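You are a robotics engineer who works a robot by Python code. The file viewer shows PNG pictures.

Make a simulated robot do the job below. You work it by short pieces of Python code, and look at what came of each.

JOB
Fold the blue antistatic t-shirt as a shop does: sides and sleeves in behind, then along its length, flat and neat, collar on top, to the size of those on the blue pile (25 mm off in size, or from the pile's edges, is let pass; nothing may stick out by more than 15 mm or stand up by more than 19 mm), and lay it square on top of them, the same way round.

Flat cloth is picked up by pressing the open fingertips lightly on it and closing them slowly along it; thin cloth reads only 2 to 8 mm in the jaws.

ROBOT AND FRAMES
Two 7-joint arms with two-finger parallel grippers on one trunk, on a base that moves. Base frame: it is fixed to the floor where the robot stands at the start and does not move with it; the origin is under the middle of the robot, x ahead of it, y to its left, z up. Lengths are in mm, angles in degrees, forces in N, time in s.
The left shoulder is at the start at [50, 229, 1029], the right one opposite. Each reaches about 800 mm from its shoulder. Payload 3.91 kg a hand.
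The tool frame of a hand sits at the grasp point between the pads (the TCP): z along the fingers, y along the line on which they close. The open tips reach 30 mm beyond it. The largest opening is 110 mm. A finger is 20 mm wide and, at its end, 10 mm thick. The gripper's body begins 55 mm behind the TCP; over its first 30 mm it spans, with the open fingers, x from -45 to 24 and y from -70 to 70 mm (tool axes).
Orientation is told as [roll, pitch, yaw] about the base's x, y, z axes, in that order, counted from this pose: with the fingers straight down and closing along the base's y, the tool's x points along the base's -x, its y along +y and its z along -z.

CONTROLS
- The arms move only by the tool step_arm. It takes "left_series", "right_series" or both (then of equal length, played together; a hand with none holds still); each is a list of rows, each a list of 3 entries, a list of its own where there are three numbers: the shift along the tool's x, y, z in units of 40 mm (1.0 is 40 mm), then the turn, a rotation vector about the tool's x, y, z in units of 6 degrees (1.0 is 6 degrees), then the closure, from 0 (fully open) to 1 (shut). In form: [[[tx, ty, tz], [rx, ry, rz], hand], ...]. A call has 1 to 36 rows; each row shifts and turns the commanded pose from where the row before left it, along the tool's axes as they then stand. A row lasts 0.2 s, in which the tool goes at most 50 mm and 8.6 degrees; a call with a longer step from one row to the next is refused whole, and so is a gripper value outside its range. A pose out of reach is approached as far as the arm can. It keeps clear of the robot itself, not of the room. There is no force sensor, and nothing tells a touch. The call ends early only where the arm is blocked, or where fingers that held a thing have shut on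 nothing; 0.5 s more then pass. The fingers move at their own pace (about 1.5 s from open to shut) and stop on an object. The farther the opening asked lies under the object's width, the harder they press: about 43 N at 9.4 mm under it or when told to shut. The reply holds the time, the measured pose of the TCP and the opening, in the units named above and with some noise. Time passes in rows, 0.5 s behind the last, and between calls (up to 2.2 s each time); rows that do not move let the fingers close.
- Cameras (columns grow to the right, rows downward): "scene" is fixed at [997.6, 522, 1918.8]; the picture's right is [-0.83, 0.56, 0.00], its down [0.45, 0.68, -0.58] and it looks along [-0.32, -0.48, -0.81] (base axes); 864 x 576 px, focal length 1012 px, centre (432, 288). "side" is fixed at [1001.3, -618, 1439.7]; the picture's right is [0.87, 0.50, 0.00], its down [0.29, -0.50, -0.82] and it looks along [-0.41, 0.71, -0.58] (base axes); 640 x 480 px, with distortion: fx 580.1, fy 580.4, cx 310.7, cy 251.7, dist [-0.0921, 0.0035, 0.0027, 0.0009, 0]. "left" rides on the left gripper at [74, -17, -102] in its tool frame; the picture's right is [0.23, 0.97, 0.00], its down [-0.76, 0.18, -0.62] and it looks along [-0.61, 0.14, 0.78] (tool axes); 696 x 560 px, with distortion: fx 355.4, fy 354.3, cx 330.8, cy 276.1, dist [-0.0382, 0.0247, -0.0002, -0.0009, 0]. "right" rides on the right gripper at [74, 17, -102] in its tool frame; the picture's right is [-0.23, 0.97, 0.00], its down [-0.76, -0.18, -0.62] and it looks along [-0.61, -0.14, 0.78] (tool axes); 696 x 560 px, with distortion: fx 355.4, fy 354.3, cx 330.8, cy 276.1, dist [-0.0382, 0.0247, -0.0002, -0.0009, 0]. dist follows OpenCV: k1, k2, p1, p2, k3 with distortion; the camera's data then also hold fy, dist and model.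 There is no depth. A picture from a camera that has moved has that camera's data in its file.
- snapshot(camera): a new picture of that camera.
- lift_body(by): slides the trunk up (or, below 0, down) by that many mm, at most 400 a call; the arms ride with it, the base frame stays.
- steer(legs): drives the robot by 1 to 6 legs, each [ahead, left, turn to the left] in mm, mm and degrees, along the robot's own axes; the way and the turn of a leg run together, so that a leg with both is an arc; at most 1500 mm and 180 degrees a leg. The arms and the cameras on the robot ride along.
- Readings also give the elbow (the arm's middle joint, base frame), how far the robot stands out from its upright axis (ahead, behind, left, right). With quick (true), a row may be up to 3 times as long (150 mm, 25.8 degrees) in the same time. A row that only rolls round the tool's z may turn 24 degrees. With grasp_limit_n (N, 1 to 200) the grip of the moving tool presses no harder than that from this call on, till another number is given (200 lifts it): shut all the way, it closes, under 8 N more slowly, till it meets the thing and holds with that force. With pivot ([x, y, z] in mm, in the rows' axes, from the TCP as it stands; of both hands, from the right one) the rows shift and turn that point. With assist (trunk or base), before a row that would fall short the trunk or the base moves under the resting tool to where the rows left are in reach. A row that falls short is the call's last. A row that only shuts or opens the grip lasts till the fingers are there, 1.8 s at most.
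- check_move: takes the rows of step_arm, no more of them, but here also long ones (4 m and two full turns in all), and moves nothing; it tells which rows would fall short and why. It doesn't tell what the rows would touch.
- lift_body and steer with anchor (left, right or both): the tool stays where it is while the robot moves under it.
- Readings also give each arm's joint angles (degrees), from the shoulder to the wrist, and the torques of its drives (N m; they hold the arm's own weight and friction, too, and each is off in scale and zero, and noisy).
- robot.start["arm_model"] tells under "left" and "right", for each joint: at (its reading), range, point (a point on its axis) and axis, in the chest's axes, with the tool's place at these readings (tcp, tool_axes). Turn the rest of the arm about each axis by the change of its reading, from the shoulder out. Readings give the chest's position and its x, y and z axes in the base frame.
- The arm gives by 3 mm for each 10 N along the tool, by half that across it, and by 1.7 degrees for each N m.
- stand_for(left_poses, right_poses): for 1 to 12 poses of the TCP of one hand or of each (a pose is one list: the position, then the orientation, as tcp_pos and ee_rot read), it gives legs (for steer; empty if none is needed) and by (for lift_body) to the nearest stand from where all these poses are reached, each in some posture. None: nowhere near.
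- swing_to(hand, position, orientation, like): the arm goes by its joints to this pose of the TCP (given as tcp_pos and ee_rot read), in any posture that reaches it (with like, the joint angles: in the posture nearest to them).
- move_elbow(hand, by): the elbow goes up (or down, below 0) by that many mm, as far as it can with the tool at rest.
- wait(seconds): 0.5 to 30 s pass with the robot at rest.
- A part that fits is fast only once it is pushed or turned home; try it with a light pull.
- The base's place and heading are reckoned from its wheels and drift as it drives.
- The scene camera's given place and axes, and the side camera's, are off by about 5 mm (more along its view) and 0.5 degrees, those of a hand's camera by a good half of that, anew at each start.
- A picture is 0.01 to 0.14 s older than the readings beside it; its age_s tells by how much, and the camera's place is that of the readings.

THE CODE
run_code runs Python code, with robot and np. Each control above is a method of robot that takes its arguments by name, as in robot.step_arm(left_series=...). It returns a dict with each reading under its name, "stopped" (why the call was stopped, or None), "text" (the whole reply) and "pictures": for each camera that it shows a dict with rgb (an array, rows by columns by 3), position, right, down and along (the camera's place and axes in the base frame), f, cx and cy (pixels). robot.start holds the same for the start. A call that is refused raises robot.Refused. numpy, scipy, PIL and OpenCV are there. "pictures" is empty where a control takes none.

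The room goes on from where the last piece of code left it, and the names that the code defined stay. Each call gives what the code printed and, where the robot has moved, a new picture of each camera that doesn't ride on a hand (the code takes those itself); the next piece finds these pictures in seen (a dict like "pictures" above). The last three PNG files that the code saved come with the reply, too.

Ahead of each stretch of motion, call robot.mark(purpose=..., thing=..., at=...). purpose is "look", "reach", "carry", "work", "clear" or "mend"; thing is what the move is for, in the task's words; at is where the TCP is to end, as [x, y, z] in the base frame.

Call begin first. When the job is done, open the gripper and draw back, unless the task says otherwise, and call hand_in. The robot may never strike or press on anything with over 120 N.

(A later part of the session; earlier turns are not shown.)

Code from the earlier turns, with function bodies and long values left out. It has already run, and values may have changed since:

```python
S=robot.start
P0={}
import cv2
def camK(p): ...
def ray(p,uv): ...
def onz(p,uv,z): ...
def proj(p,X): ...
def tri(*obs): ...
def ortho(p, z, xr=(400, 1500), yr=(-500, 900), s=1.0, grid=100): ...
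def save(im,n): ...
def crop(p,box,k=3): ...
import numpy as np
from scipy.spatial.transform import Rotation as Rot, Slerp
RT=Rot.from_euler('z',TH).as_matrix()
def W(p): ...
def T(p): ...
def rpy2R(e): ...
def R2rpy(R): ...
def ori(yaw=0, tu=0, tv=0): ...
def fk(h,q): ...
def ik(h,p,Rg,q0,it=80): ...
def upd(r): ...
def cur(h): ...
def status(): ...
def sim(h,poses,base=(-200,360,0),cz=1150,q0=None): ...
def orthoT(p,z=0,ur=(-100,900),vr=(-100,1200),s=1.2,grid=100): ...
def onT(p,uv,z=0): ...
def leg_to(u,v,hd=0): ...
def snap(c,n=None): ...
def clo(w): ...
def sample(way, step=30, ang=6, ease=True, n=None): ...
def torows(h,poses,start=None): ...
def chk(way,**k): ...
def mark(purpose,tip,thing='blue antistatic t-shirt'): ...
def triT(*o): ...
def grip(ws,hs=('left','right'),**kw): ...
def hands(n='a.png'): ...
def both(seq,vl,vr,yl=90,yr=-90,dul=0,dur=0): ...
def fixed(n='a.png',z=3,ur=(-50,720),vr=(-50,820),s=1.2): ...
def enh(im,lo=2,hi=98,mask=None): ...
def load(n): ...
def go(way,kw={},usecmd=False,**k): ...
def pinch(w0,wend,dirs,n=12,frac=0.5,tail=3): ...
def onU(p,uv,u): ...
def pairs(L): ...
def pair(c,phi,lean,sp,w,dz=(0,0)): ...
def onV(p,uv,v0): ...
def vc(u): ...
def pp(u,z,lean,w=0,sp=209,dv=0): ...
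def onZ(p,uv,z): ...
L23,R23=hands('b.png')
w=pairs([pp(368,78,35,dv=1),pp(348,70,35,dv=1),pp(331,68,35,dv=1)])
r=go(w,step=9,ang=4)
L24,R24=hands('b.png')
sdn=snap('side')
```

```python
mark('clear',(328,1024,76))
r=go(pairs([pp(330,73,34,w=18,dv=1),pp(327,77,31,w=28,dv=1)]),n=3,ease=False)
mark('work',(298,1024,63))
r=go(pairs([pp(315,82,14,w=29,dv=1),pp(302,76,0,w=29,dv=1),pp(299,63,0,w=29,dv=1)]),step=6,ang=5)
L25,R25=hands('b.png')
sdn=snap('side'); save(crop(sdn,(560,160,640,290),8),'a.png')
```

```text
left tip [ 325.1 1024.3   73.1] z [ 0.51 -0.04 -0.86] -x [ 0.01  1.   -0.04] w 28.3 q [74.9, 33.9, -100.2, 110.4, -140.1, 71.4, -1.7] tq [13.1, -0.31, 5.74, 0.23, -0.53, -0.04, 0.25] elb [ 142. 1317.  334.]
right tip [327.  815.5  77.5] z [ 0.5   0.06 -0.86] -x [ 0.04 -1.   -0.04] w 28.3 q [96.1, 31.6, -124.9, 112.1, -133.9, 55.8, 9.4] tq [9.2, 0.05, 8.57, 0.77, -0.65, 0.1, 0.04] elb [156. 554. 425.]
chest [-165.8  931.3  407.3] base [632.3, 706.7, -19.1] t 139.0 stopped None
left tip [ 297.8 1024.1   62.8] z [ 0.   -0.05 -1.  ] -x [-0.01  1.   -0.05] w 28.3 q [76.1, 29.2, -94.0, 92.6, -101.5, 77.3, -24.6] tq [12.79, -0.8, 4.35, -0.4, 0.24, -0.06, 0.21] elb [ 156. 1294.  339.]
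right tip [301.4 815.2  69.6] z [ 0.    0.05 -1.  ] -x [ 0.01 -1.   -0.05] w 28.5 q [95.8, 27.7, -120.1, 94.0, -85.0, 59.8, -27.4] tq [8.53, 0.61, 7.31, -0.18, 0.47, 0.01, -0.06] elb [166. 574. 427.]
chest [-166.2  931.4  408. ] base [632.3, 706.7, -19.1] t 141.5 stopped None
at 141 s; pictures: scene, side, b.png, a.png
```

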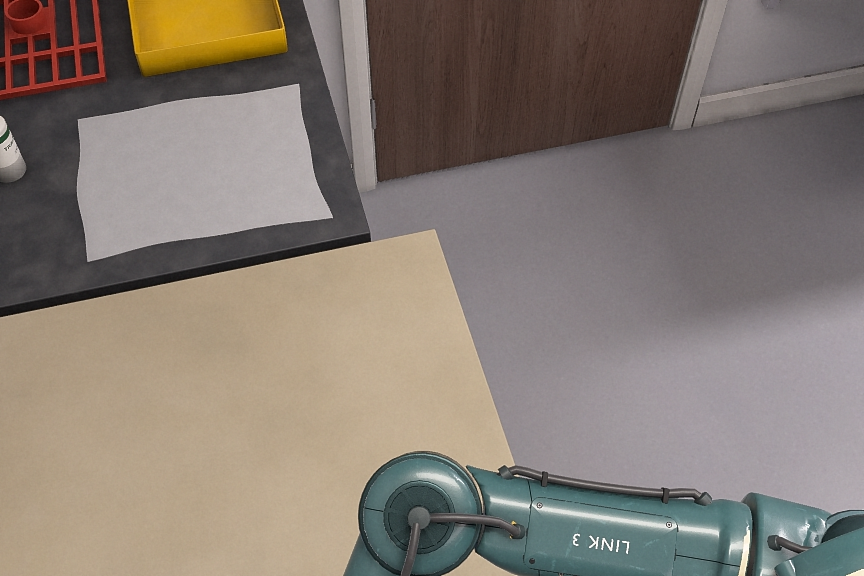

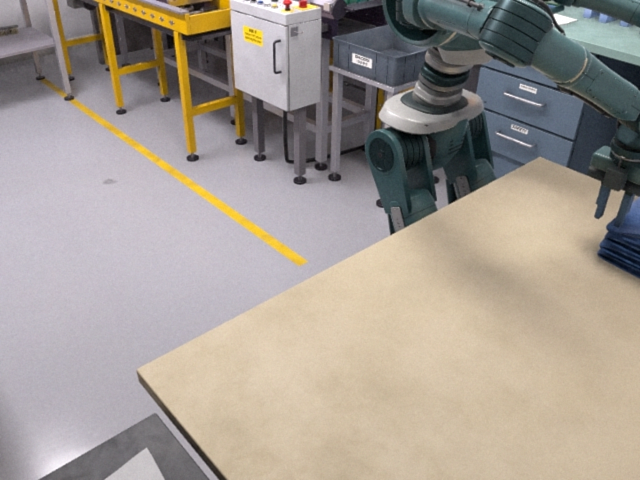

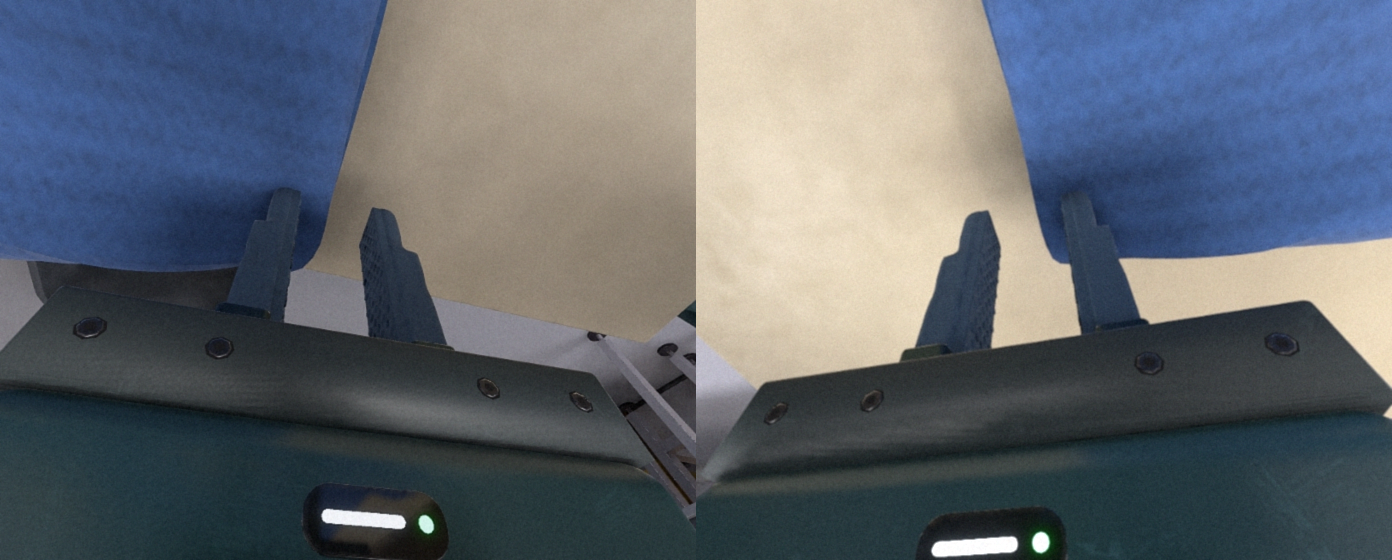

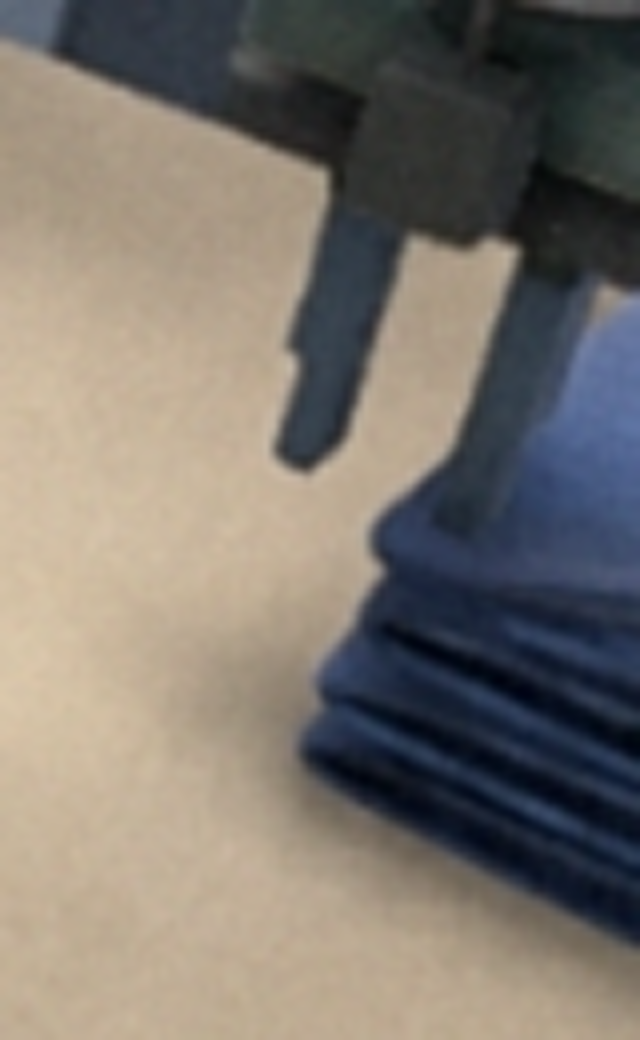

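```python
def campose(h,tip,R):
    s=-1 if h=='left' else 1
    Rw=RT@R; tcp=W(np.array(tip,float)-30*R[:,2])
    ref=P0[h]; Rr=rpy2R(S[h+'_ee_rot']); tr=np.array(S[h+'_tcp_pos'])
    d=dict(ref); d['position']=tcp+Rw@Rr.T@(ref['position']-tr)
    for k in('right','down','along'): d[k]=Rw@Rr.T@ref[k]
    return d
box=[(300,785,75),(300,1055,75),(660,1055,75),(660,785,75)]
ims=[]
cands=[('left',(330,1030,270),ori(-30)),('left',(300,1040,330),ori(-35)),('right',(330,810,270),ori(30)),('right',(300,800,330),ori(35))]
for h,t,R in cands:
    c=campose(h,t,R); im=P0[h]['rgb'].copy(); pts=proj(c,W(box)).astype(np.int32); cv2.polylines(im,[pts],True,(255,0,0),2); ims.append(im)
save(np.vstack([np.hstack(ims[:2]),np.hstack(ims[2:])]),'a.png')
```

```text
at 141 s; pictures: a.png
```

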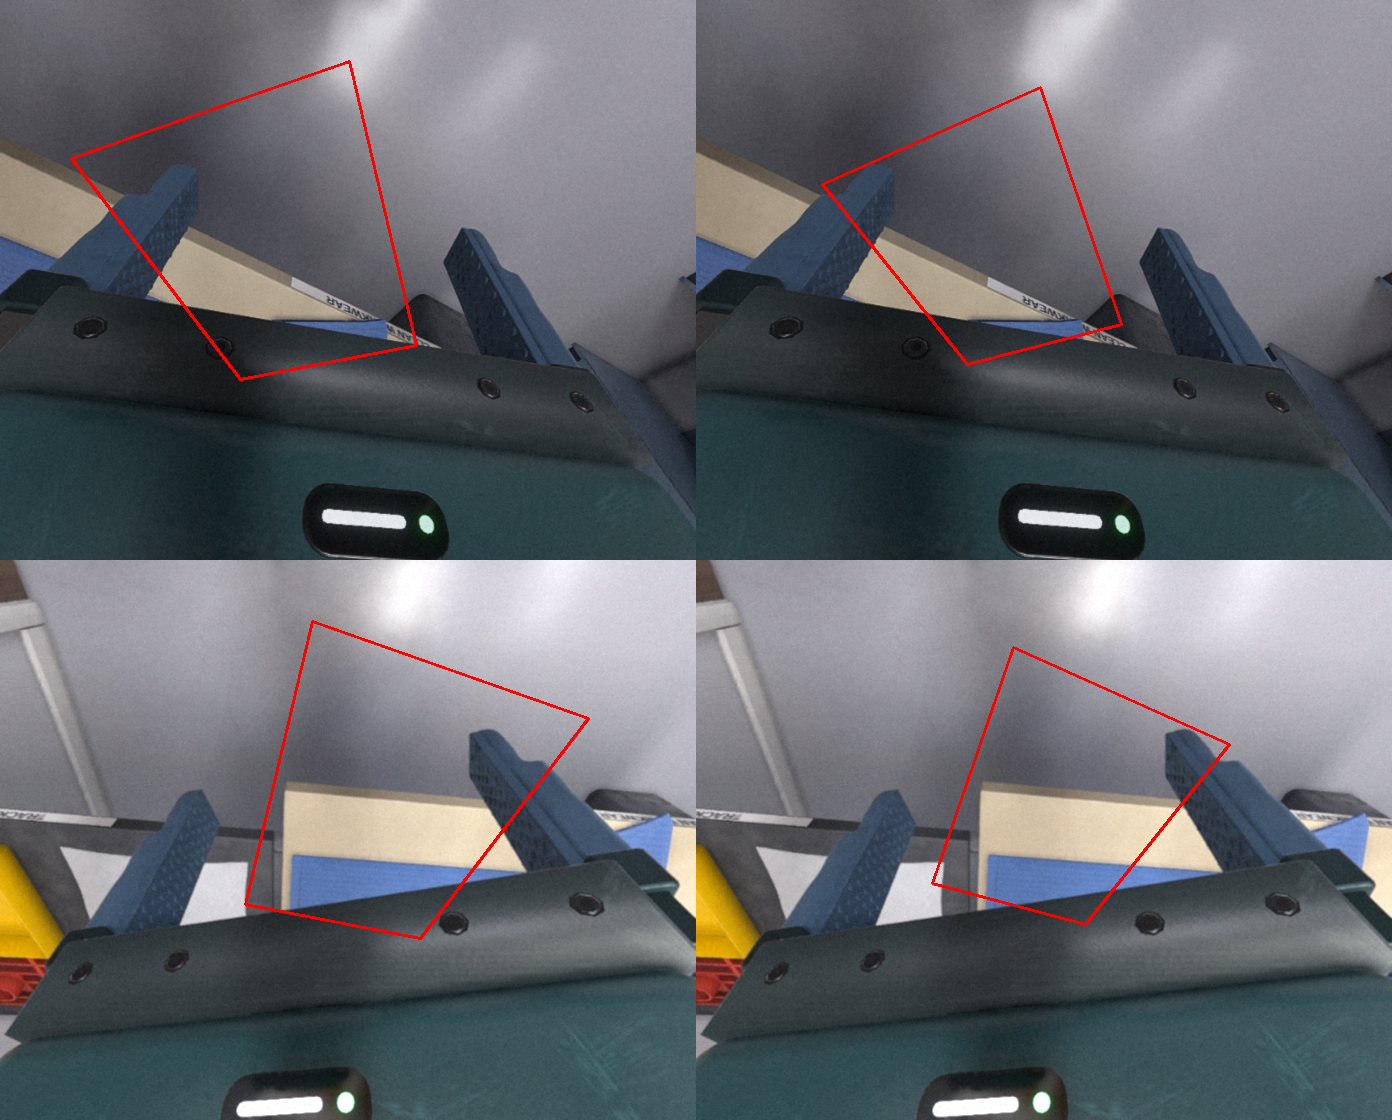

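```python
ims=[]
cands=[('left',(320,1030,250),ori(-15,13,-8)),('left',(310,1120,280),ori(-30,12,-14)),('right',(320,810,250),ori(15,13,8)),('right',(310,720,280),ori(30,12,14))]
for h,t,R in cands:
    c=campose(h,t,R); im=P0[h]['rgb'].copy(); pts=proj(c,W(box)).astype(np.int32); cv2.polylines(im,[pts],True,(255,0,0),2); ims.append(im); print(T(c['position']).round())
save(np.vstack([np.hstack(ims[:2]),np.hstack(ims[2:])]),'a.png')
wA={'left':[((297,1026,110),ori(85,0,-3),clo(40)),((305,1045,180),ori(40,6,-5),0),(cands[0][1],cands[0][2],0)],'right':[((299,813,116),ori(-85,0,3),clo(40)),((305,795,180),ori(-40,6,5),0),(cands[2][1],cands[2][2],0)]}
chk(wA,step=25,ang=7)
chk({'left':wA['left']+[(cands[1][1],cands[1][2],0)],'right':wA['right']+[(cands[3][1],cands[3][2],0)]},step=25,ang=7)
```

```text
[ 217. 1050.  359.]
[ 212. 1171.  384.]
[216. 790. 360.]
[212. 668. 385.]
18 rows: every row is in reach
22 rows: every row is in reach
at 141 s; pictures: scene, side, a.png
```

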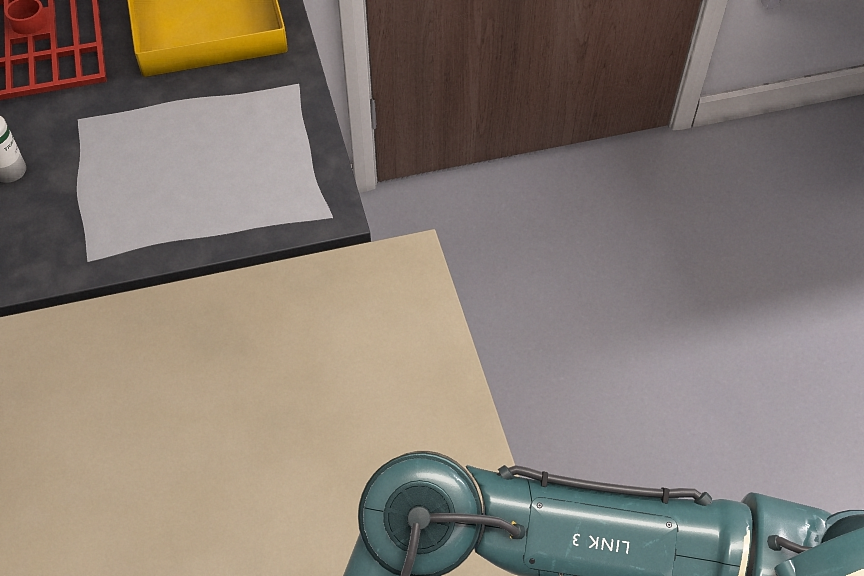

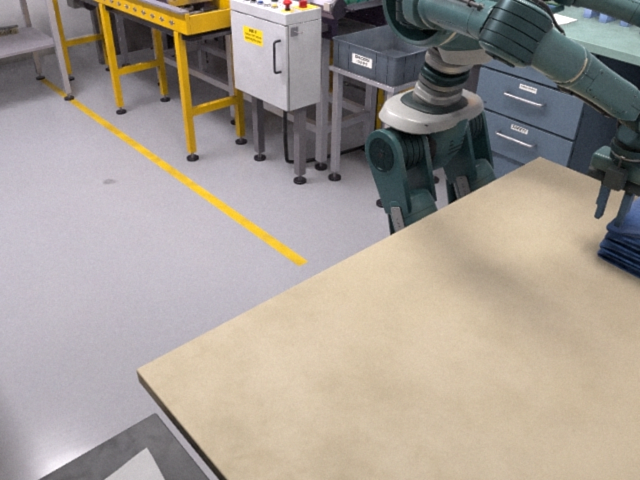

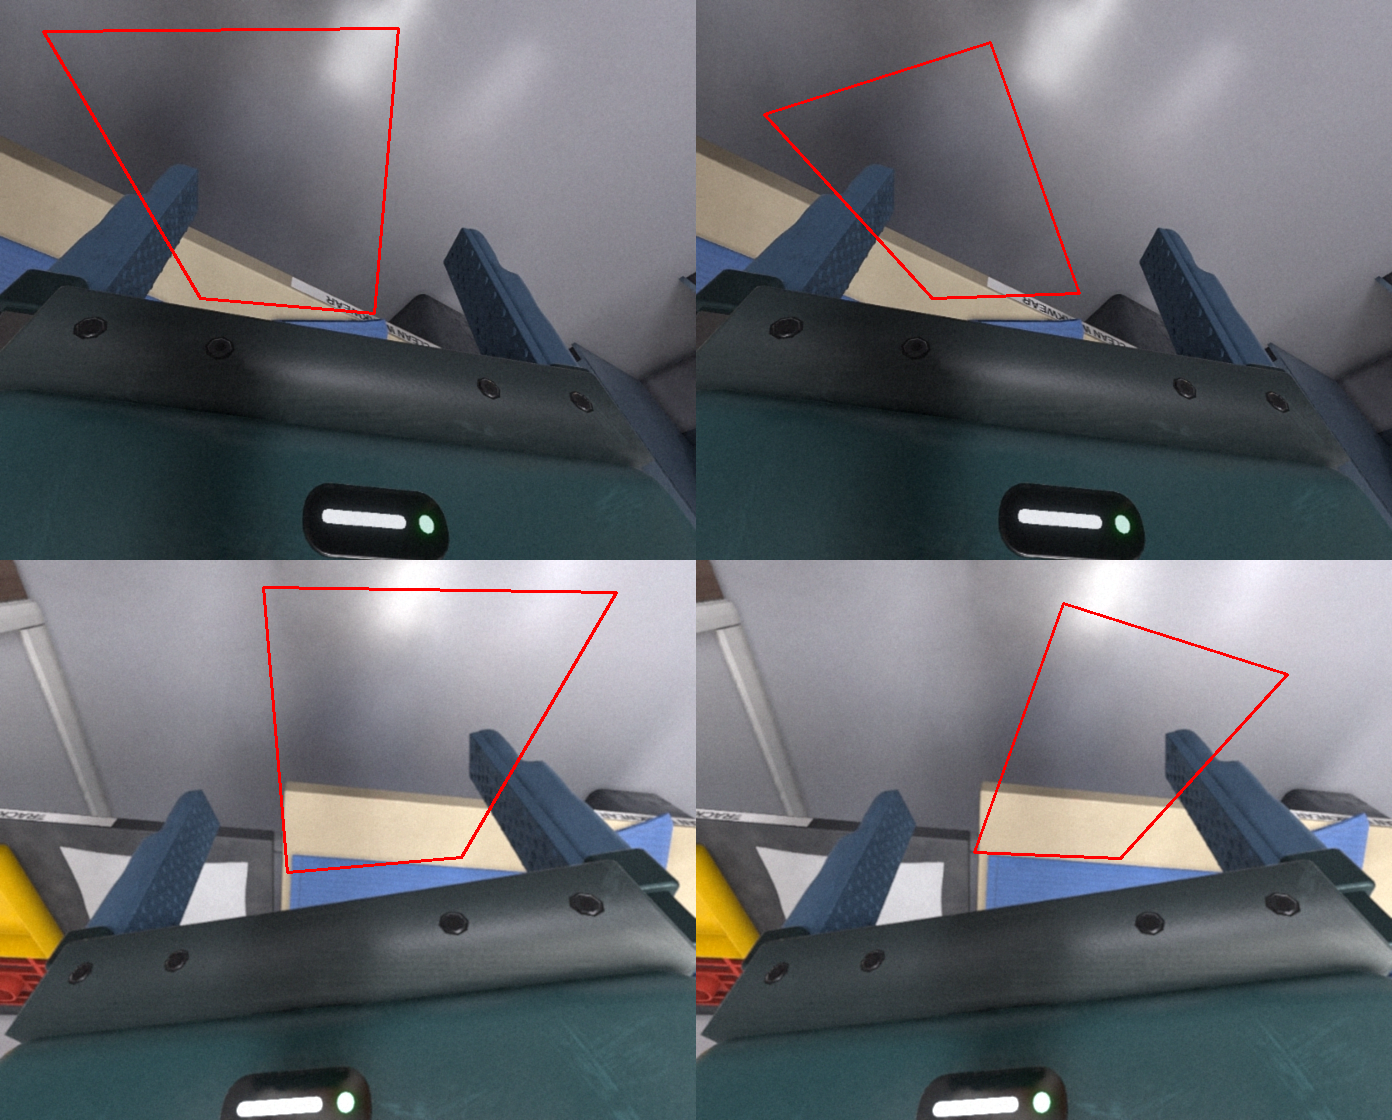

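```python
mark('clear',(320,1030,250))
r=go(wA,step=25,ang=7)
def snapavg(c,n=8):
    ps=[snap(c) for _ in range(n)]; d=dict(ps[-1])
    d['rgbf']=np.mean([p['rgb'].astype(np.float32) for p in ps[1:]],0); d['rgb']=d['rgbf'].round().astype(np.uint8)
    for k in('position','right','down','along'): d[k]=np.mean([p[k] for p in ps[1:]],0)
    return d
LA=snapavg('left'); RA=snapavg('right')
save(np.hstack([crop(LA,(0,0,460,340),2),crop(RA,(220,0,680,340),2)]),'b.png')
save(np.hstack([orthoT(LA,75,(240,720),(730,1120),0.55,50),orthoT(RA,80,(240,720),(730,1120),0.55,50)]),'c.png')
sdn=snapavg('side',4); save(crop(sdn,(560,160,640,290),8),'a.png')
```

```text
left tip [ 320.4 1030.7  248.2] z [ 0.23 -0.14 -0.96] -x [ 0.94 -0.25  0.25] w 109.9 q [94.3, 37.0, -85.7, 105.0, -94.0, 83.5, -126.9] tq [14.07, 0.1, 6.06, -1.71, -0.28, -0.22, 0.28] elb [ 142. 1331.  428.]
right tip [320.2 809.2 248.1] z [ 0.22  0.14 -0.96] -x [0.94 0.24 0.25] w 109.9 q [112.2, 39.3, -108.2, 106.3, -82.8, 68.9, -129.7] tq [9.29, 0.01, 9.63, -1.96, -0.05, -0.16, -0.03] elb [119. 521. 497.]
chest [-165.8  931.4  407.5] base [632.3, 706.7, -19.1] t 145.6 stopped None
at 146 s; pictures: scene, side, b.png, c.png, a.png
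```

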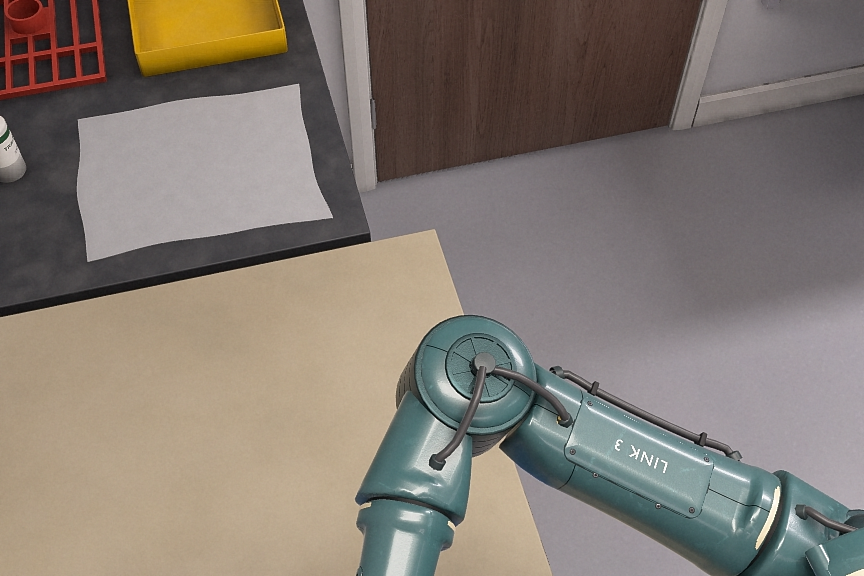

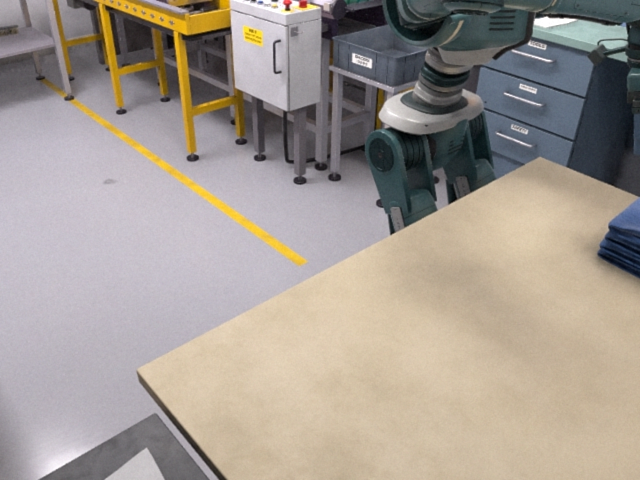

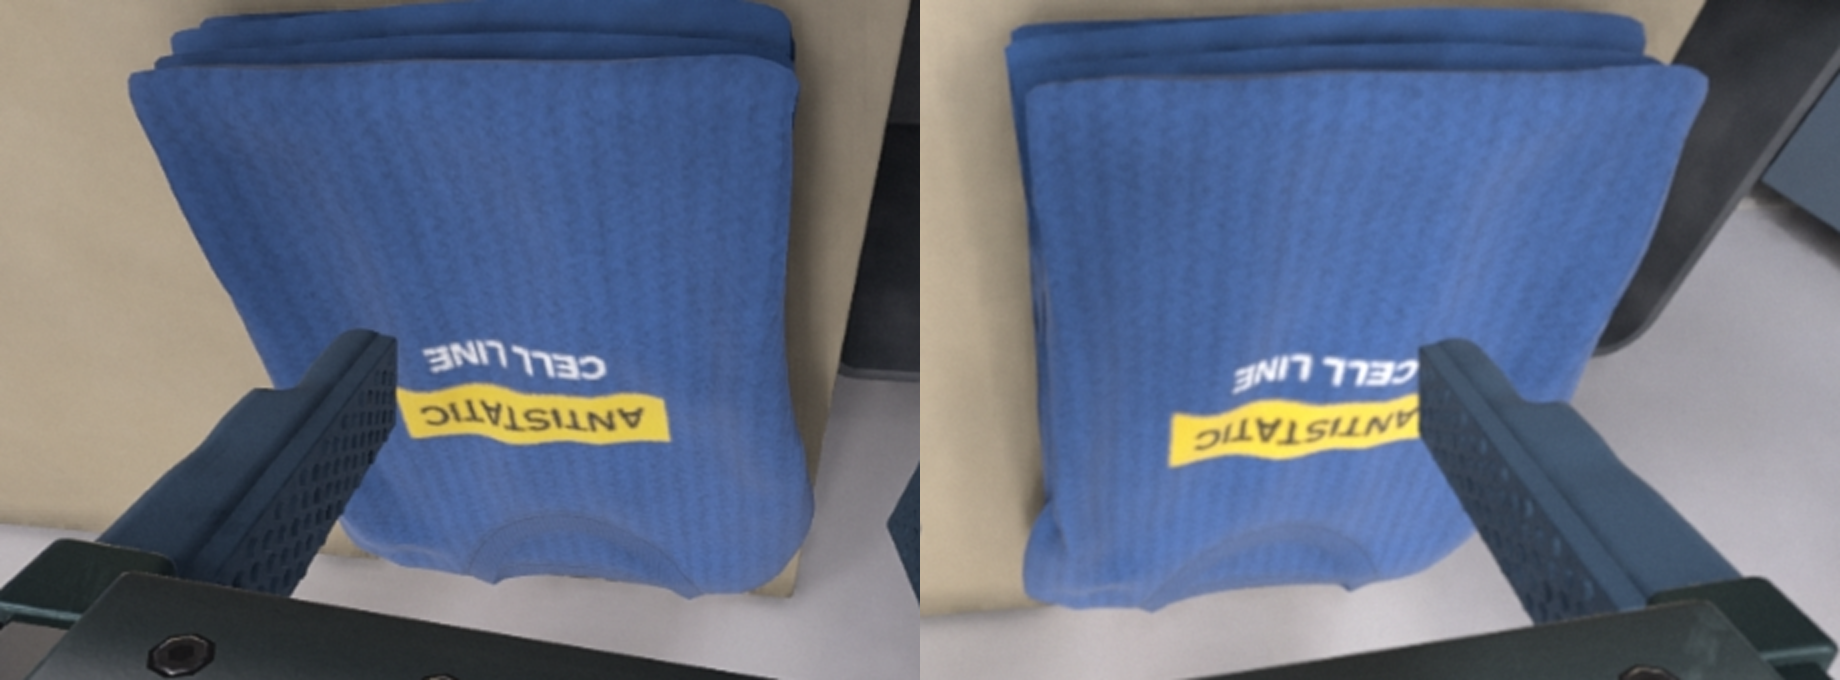

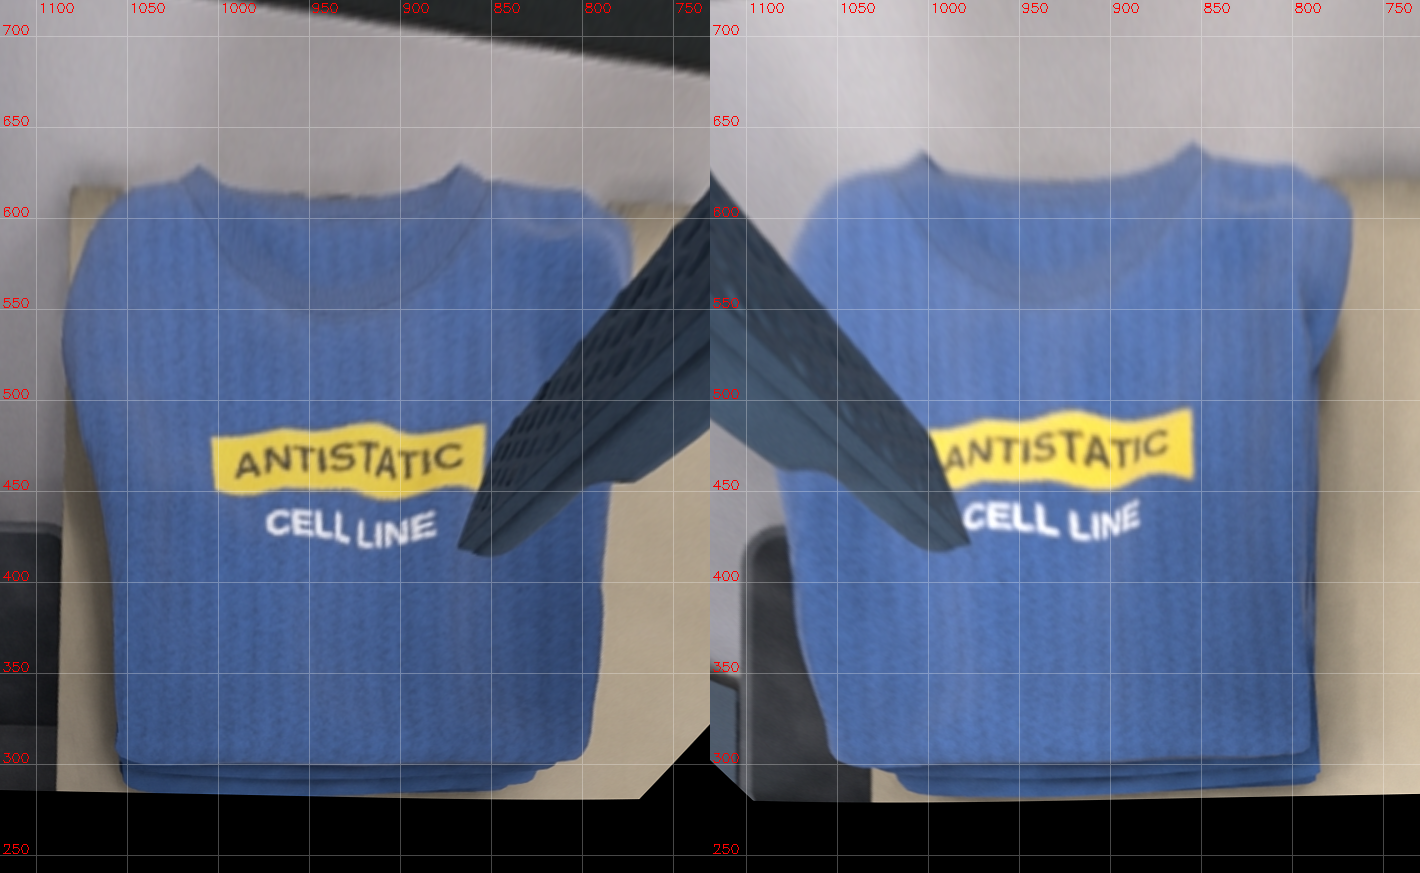

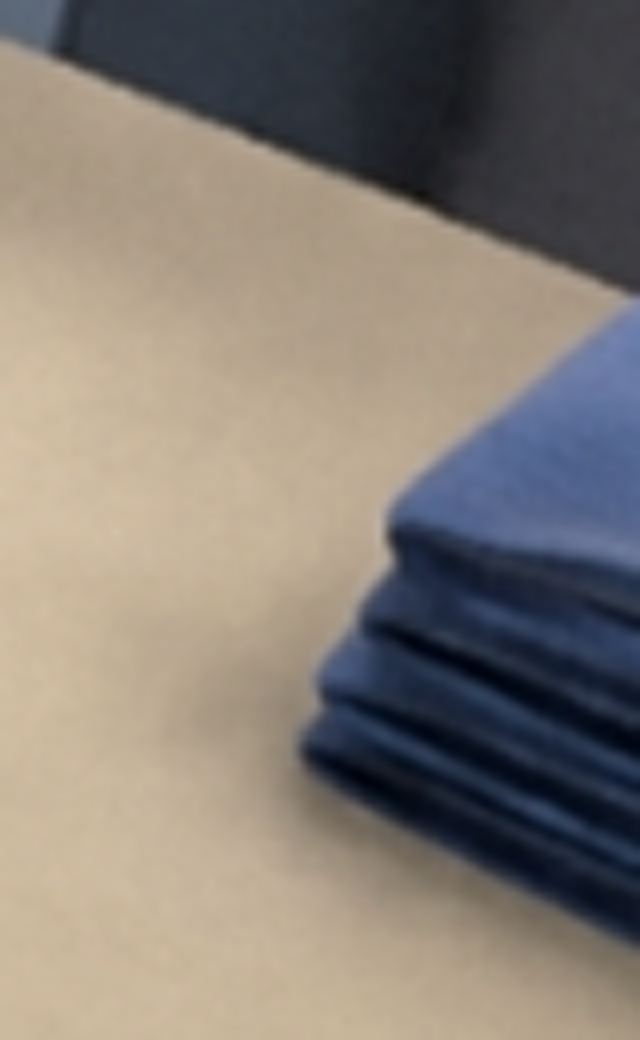

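```python
from scipy import ndimage as ndi
from scipy.optimize import least_squares
def sampleimg(p,UU,VV,ZZ,img=None):
    uv=proj(p,W(np.stack([UU.ravel(),VV.ravel(),np.broadcast_to(ZZ,UU.shape).ravel()],1))).astype(np.float32)
    return cv2.remap(img,uv[:,0].reshape(UU.shape),uv[:,1].reshape(UU.shape),cv2.INTER_CUBIC)
def gray(p): 
    f=p.get('rgbf',p['rgb'].astype(np.float32)); return np.log(f.mean(2)+5).astype(np.float32)
def hp(g): return ndi.gaussian_filter(g,0.8)-ndi.gaussian_filter(g,5)
us=np.arange(700,260,-1.); vs=np.arange(1120,730,-1.); UU,VV=np.meshgrid(us,vs,indexing='ij')
a=hp(sampleimg(LA,UU,VV,75.,gray(LA))); b=hp(sampleimg(RA,UU,VV,80.,gray(RA)))
M=[]
for u in range(320,620,20):
    for v in range(820,1050,20):
        i,j=int(700-u),int(1120-v); t=a[i-14:i+15,j-14:j+15]; s=b[i-30:i+26,j-36:j+37]
        c=cv2.matchTemplate(s,t,cv2.TM_CCOEFF_NORMED); k=np.unravel_index(c.argmax(),c.shape)
        if c.max()>0.6 and 0<k[0]<c.shape[0]-1 and 0<k[1]<c.shape[1]-1:
            sub=lambda m,z,p:0.5*(m-p)/(m-2*z+p)
            di=k[0]-16+sub(c[k[0]-1,k[1]],c[k],c[k[0]+1,k[1]]); dj=k[1]-22+sub(c[k[0],k[1]-1],c[k],c[k[0],k[1]+1])
            M.append((u,v,-di,-dj,c.max()))
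M=np.array(M); print(len(M)); print(M.round(1)[::3])
save(np.clip(np.hstack([a,b])*2500+128,0,255).astype(np.uint8).repeat(2,0).repeat(2,1),'a.png')
```

```text
117
[[ 3.20e+02  8.40e+02  4.00e+00 -3.10e+00  8.00e-01]
 [ 3.20e+02  9.00e+02  2.30e+00 -1.10e+00  8.00e-01]
 [ 3.20e+02  9.60e+02  7.00e-01  3.50e+00  7.00e-01]
 [ 3.20e+02  1.02e+03 -1.00e+00  2.40e+00  7.00e-01]
 [ 3.40e+02  8.60e+02  4.00e+00 -2.80e+00  7.00e-01]
 [ 3.40e+02  9.20e+02  2.70e+00 -4.60e+00  8.00e-01]
 [ 3.40e+02  1.00e+03  1.00e-01  8.00e-01  8.00e-01]
 [ 3.60e+02  8.60e+02  4.50e+00 -3.60e+00  7.00e-01]
 [ 3.60e+02  9.20e+02  2.80e+00 -5.30e+00  9.00e-01]
 [ 3.60e+02  1.00e+03  6.00e-01  2.00e-01  9.00e-01]
 [ 3.80e+02  8.80e+02  4.30e+00  3.00e-01  6.00e-01]
 [ 3.80e+02  9.40e+02  2.70e+00 -3.50e+00  6.00e-01]
 [ 4.00e+02  9.00e+02  8.80e+00 -1.23e+01  7.00e-01]
 [ 4.20e+02  9.00e+02  5.40e+00 -3.10e+00  8.00e-01]
 [ 4.20e+02  9.60e+02  3.30e+00  7.30e+00  8.00e-01]
 [ 4.40e+02  9.00e+02  6.20e+00 -2.20e+00  8.00e-01]
 [ 4.40e+02  9.60e+02  3.70e+00  7.30e+00  9.00e-01]
 [ 4.60e+02  8.80e+02  6.90e+00 -3.00e-01  7.00e-01]
 [ 4.60e+02  9.40e+02  5.00e+00  3.60e+00  9.00e-01]
 [ 4.80e+02  8.60e+02  7.60e+00  2.10e+00  8.00e-01]
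 [ 4.80e+02  9.20e+02  5.90e+00  4.10e+00  8.00e-01]
 [ 4.80e+02  9.80e+02  4.20e+00  2.40e+00  7.00e-01]
 [ 5.00e+02  9.00e+02  7.00e+00  3.80e+00  8.00e-01]
 [ 5.00e+02  9.60e+02  5.60e+00  3.40e+00  9.00e-01]
 [ 5.20e+02  8.80e+02  8.30e+00 -1.00e+00  7.00e-01]
 [ 5.20e+02  9.40e+02  7.00e+00  3.10e+00  8.00e-01]
 [ 5.40e+02  8.40e+02  1.07e+01  1.00e+00  9.00e-01]
 [ 5.40e+02  9.00e+02  8.60e+00  2.50e+00  6.00e-01]
 [ 5.40e+02  9.60e+02  7.50e+00  2.80e+00  7.00e-01]
 [ 5.40e+02  1.02e+03  4.90e+00 -1.02e+01  8.00e-01]
 [ 5.60e+02  8.80e+02  9.90e+00  1.10e+00  9.00e-01]
 [ 5.60e+02  9.80e+02  6.90e+00  2.00e+00  8.00e-01]
 [ 5.80e+02  8.20e+02  1.35e+01  7.10e+00  7.00e-01]
 [ 5.80e+02  9.20e+02  9.40e+00 -5.80e+00  8.00e-01]
 [ 5.80e+02  9.80e+02  3.70e+00 -2.60e+00  7.00e-01]
 [ 5.80e+02  1.04e+03  4.70e+00  5.40e+00  7.00e-01]
 [ 6.00e+02  8.80e+02  5.60e+00  5.00e+00  7.00e-01]
 [ 6.00e+02  9.40e+02  7.60e+00 -5.10e+00  8.00e-01]
 [ 6.00e+02  1.00e+03  6.20e+00  3.10e+00  7.00e-01]]
at 146 s; pictures: a.png
```

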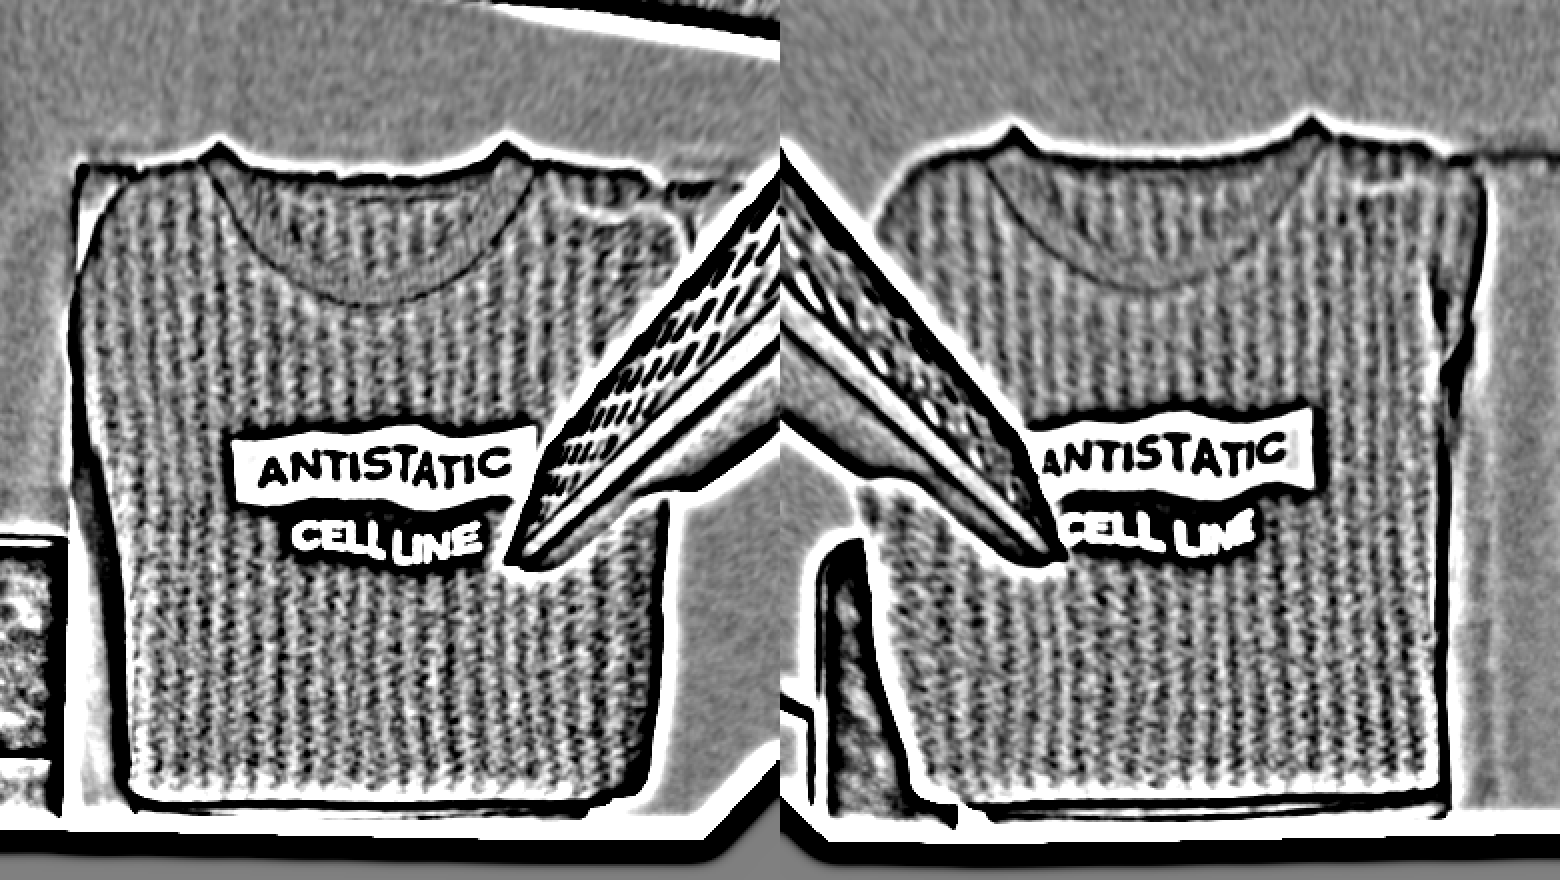

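```python
def adj(p,x):
    d=dict(p); K,dd,R,C=camK(p); Rn=Rot.from_rotvec(np.radians(x[:3])).as_matrix()@R
    d['right'],d['down'],d['along']=Rn; d['position']=C+np.array(x[3:6]); return d
pa=proj(LA,W(np.c_[M[:,0],M[:,1],np.full(len(M),75.)])); pb=proj(RA,W(np.c_[M[:,0]+M[:,2],M[:,1]+M[:,3],np.full(len(M),80.)]))
def rays(p,uv):
    K,d,R,C=camK(p); n=cv2.undistortPointsIter(uv.reshape(-1,1,2).astype(float),K,d,None,None,(3,50,1e-9))[:,0]
    v=np.c_[n,np.ones(len(n))]@R; return C,v/np.linalg.norm(v,axis=1)[:,None]
def epi(A,B,pa,pb):
    C1,v1=rays(A,pa); C2,v2=rays(B,pb); n=np.cross(v1,v2); n/=np.linalg.norm(n,axis=1)[:,None]; return n@(C2-C1)
def res(x):
    return np.r_[epi(adj(LA,x[:6]),adj(RA,x[6:]),pa,pb)/0.3, x[:3]/0.2,(x[3:6]-[0,0,2])/2,x[6:9]/0.5,(x[9:12]-[0,0,-4])/3]
sol=least_squares(res,np.zeros(12),loss='soft_l1'); print(sol.x.round(2),np.median(np.abs(epi(adj(LA,sol.x[:6]),adj(RA,sol.x[6:]),pa,pb))))
XL,XR=sol.x[:6],sol.x[6:]
LAa,RAa=adj(LA,XL),adj(RA,XR)
def fmask(h):
    m=np.ones((560,696),np.uint8)
    pl=np.array([(0,268),(50,268),(120,193),(150,188),(172,160),(202,163),(203,212),(150,292),(480,345),(440,262),(462,224),(482,228),(520,275),(580,345),(696,345),(696,560),(0,560)])
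    pr=np.array([(0,380),(85,362),(160,262),(185,228),(205,227),(223,262),(184,355),(520,305),(466,218),(466,170),(498,166),(522,197),(545,198),(622,288),(696,300),(696,560),(0,560)])
    cv2.fillPoly(m,[pl if h=='left' else pr],0); return m.astype(np.float32)
def sweep(A,B,mA,mB,zs=np.arange(30,115,1.),sig=6):
    gA,gB=gray(A),gray(B); sc=[]
    for z in zs:
        a=hp(sampleimg(A,UU,VV,z,gA)); b=hp(sampleimg(B,UU,VV,z,gB))
        a=np.tanh(a/0.03); b=np.tanh(b/0.03)
        m=(sampleimg(A,UU,VV,z,mA)*sampleimg(B,UU,VV,z,mB)>0.99)
        G=lambda x:ndi.gaussian_filter(x*m,sig)
        sc.append(G(a*b)/np.sqrt(G(a*a)*G(b*b)+1e-6)*m)
    sc=np.array(sc); k=sc.argmax(0); return zs[k],sc.max(0)
def showH(Z,Cc,n,lo=50,hi=105,thr=0.45):
    im=cv2.applyColorMap(np.clip((Z-lo)/(hi-lo)*255,0,255).astype(np.uint8),cv2.COLORMAP_TURBO)[...,::-1].copy(); im[Cc<thr]=0
    im=im.repeat(2,0).repeat(2,1).copy()
    for u in range(310,680,30):
        for v in range(770,1110,30):
            i,j=int(700-u),int(1120-v)
            if Cc[i,j]>thr: cv2.putText(im,str(int(Z[i,j])),(2*j-9,2*i+4),0,0.42,(255,255,255) if Z[i,j]<62 or Z[i,j]>95 else (0,0,0),1)
    for u in range(300,700,50): cv2.putText(im,str(u),(0,2*(700-u)+4),0,0.45,(255,255,255),1)
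    for v in range(750,1120,50): cv2.putText(im,str(v),(2*(1120-v)-14,12),0,0.45,(255,255,255),1)
    if n: save(im,n)
    return im
Z,Cc=sweep(LAa,RAa,fmask('left'),fmask('right'))
showH(Z,Cc,'a.png')
print('tips',triT((LAa,(347,299)),(RAa,(435,295))),triT((LAa,(247,292)),(RAa,(336,306))))
save(np.vstack([crop(LA,(150,220,430,320),5),crop(RA,(250,220,530,320),5)]),'b.png')
```

```text
[ 0.0000e+00 -2.0000e-02  7.0000e-02 -1.7900e+00 -1.7900e+00  9.6000e-01
  1.1000e-01  1.2000e-01 -9.4000e-01  7.7630e+01  2.2684e+02 -1.1300e+00] 0.024738864138750923
tips (array([ 249.2, 1045.5,  335.5]), [0.0, 0.0]) (array([ 249.1, 1033.7,  335.7]), [0.0, 0.0])
at 146 s; pictures: a.png, b.png
```

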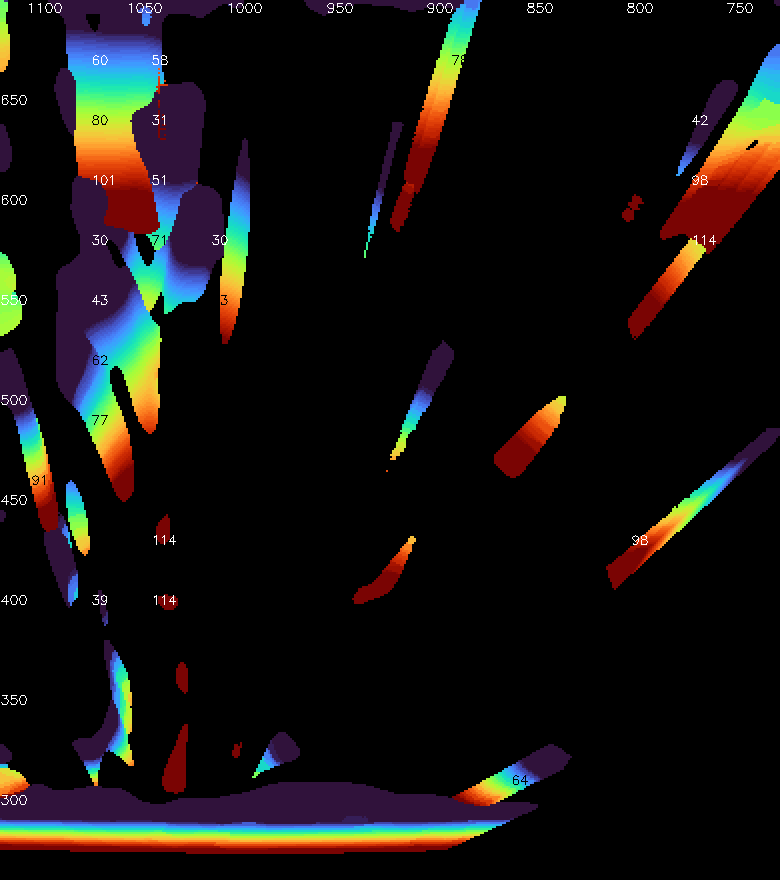

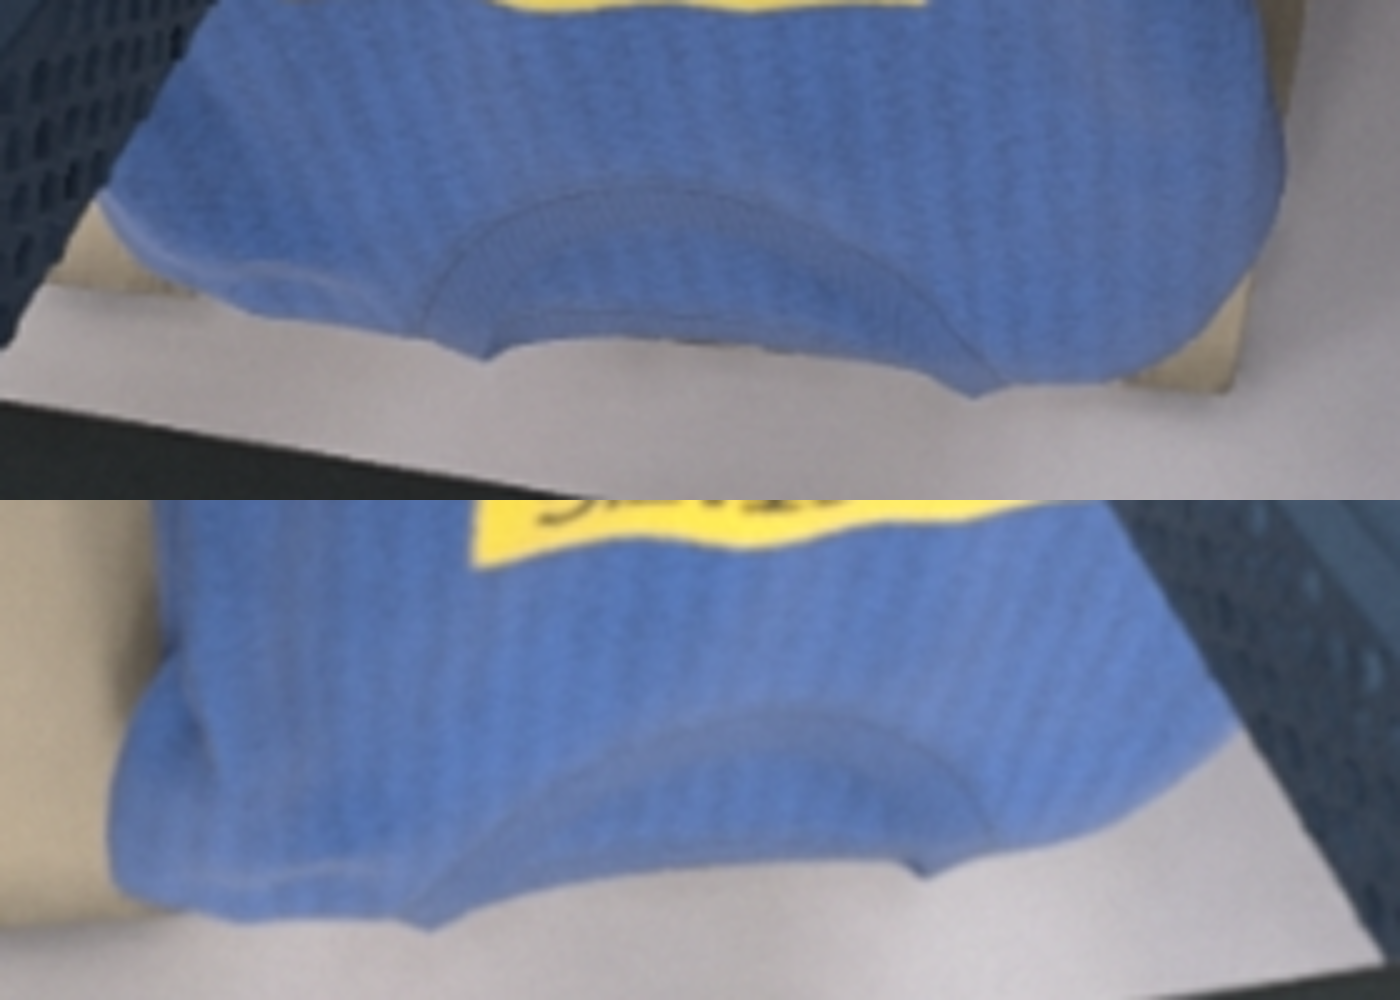

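```python
def epi(A,B,pa,pb):
    C1,v1=rays(A,pa); C2,v2=rays(B,pb); t=(C2-C1)/np.linalg.norm(C2-C1); n=np.cross(t,v1); n/=np.linalg.norm(n,axis=1)[:,None]; return (n*v2).sum(1)*355
def fit(A,B,pa,pb,za=2,zb=-4,sa=0.2,sb=0.5):
    def res(x):
        e=epi(adj(A,x[:6]),adj(B,x[6:]),pa,pb)/0.3
        return np.r_[np.sign(e)*np.sqrt(2*np.log1p(e*e/2)), x[:3]/sa,(x[3:6]-[0,0,za])/2,x[6:9]/sb,(x[9:12]-[0,0,zb])/3]
    s=least_squares(res,np.zeros(12)); s=least_squares(res,s.x)
    print(s.x.round(2),np.median(np.abs(epi(adj(A,s.x[:6]),adj(B,s.x[6:]),pa,pb)))); return s.x[:6],s.x[6:]
np.set_printoptions(suppress=True)
XL,XR=fit(LA,RA,pa,pb)
LAa,RAa=adj(LA,XL),adj(RA,XR)
Z,Cc=sweep(LAa,RAa,fmask('left'),fmask('right'))
showH(Z,Cc,'a.png')
print('tips',triT((LAa,(344.5,299.5)),(RAa,(435,295.5))),triT((LAa,(247,292)),(RAa,(336,306))))
print('table far edge',onT(LAa,(396,298),0),onT(LAa,(165,277),0),onT(LAa,(10,262),0),onT(RAa,(222,307),0),onT(RAa,(270,303),0))
```

```text
[ 0.06 -0.08  0.21  0.11 -0.11  3.7  -0.02  0.77 -0.93 -0.24  0.24 -7.81] 0.12477244153074829
tips (array([ 665.3, 1008.9,   55. ]), [0.1, 0.1]) (array([670.2, 852. ,  52.6]), [0.0, 0.0])
table far edge [ 728.2 1091.7    0. ] [720.2 664.5   0. ] [711.3 338.7   0. ] [718.8 668.1   0. ] [720.6 748.    0. ]
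at 146 s; pictures: a.png
```

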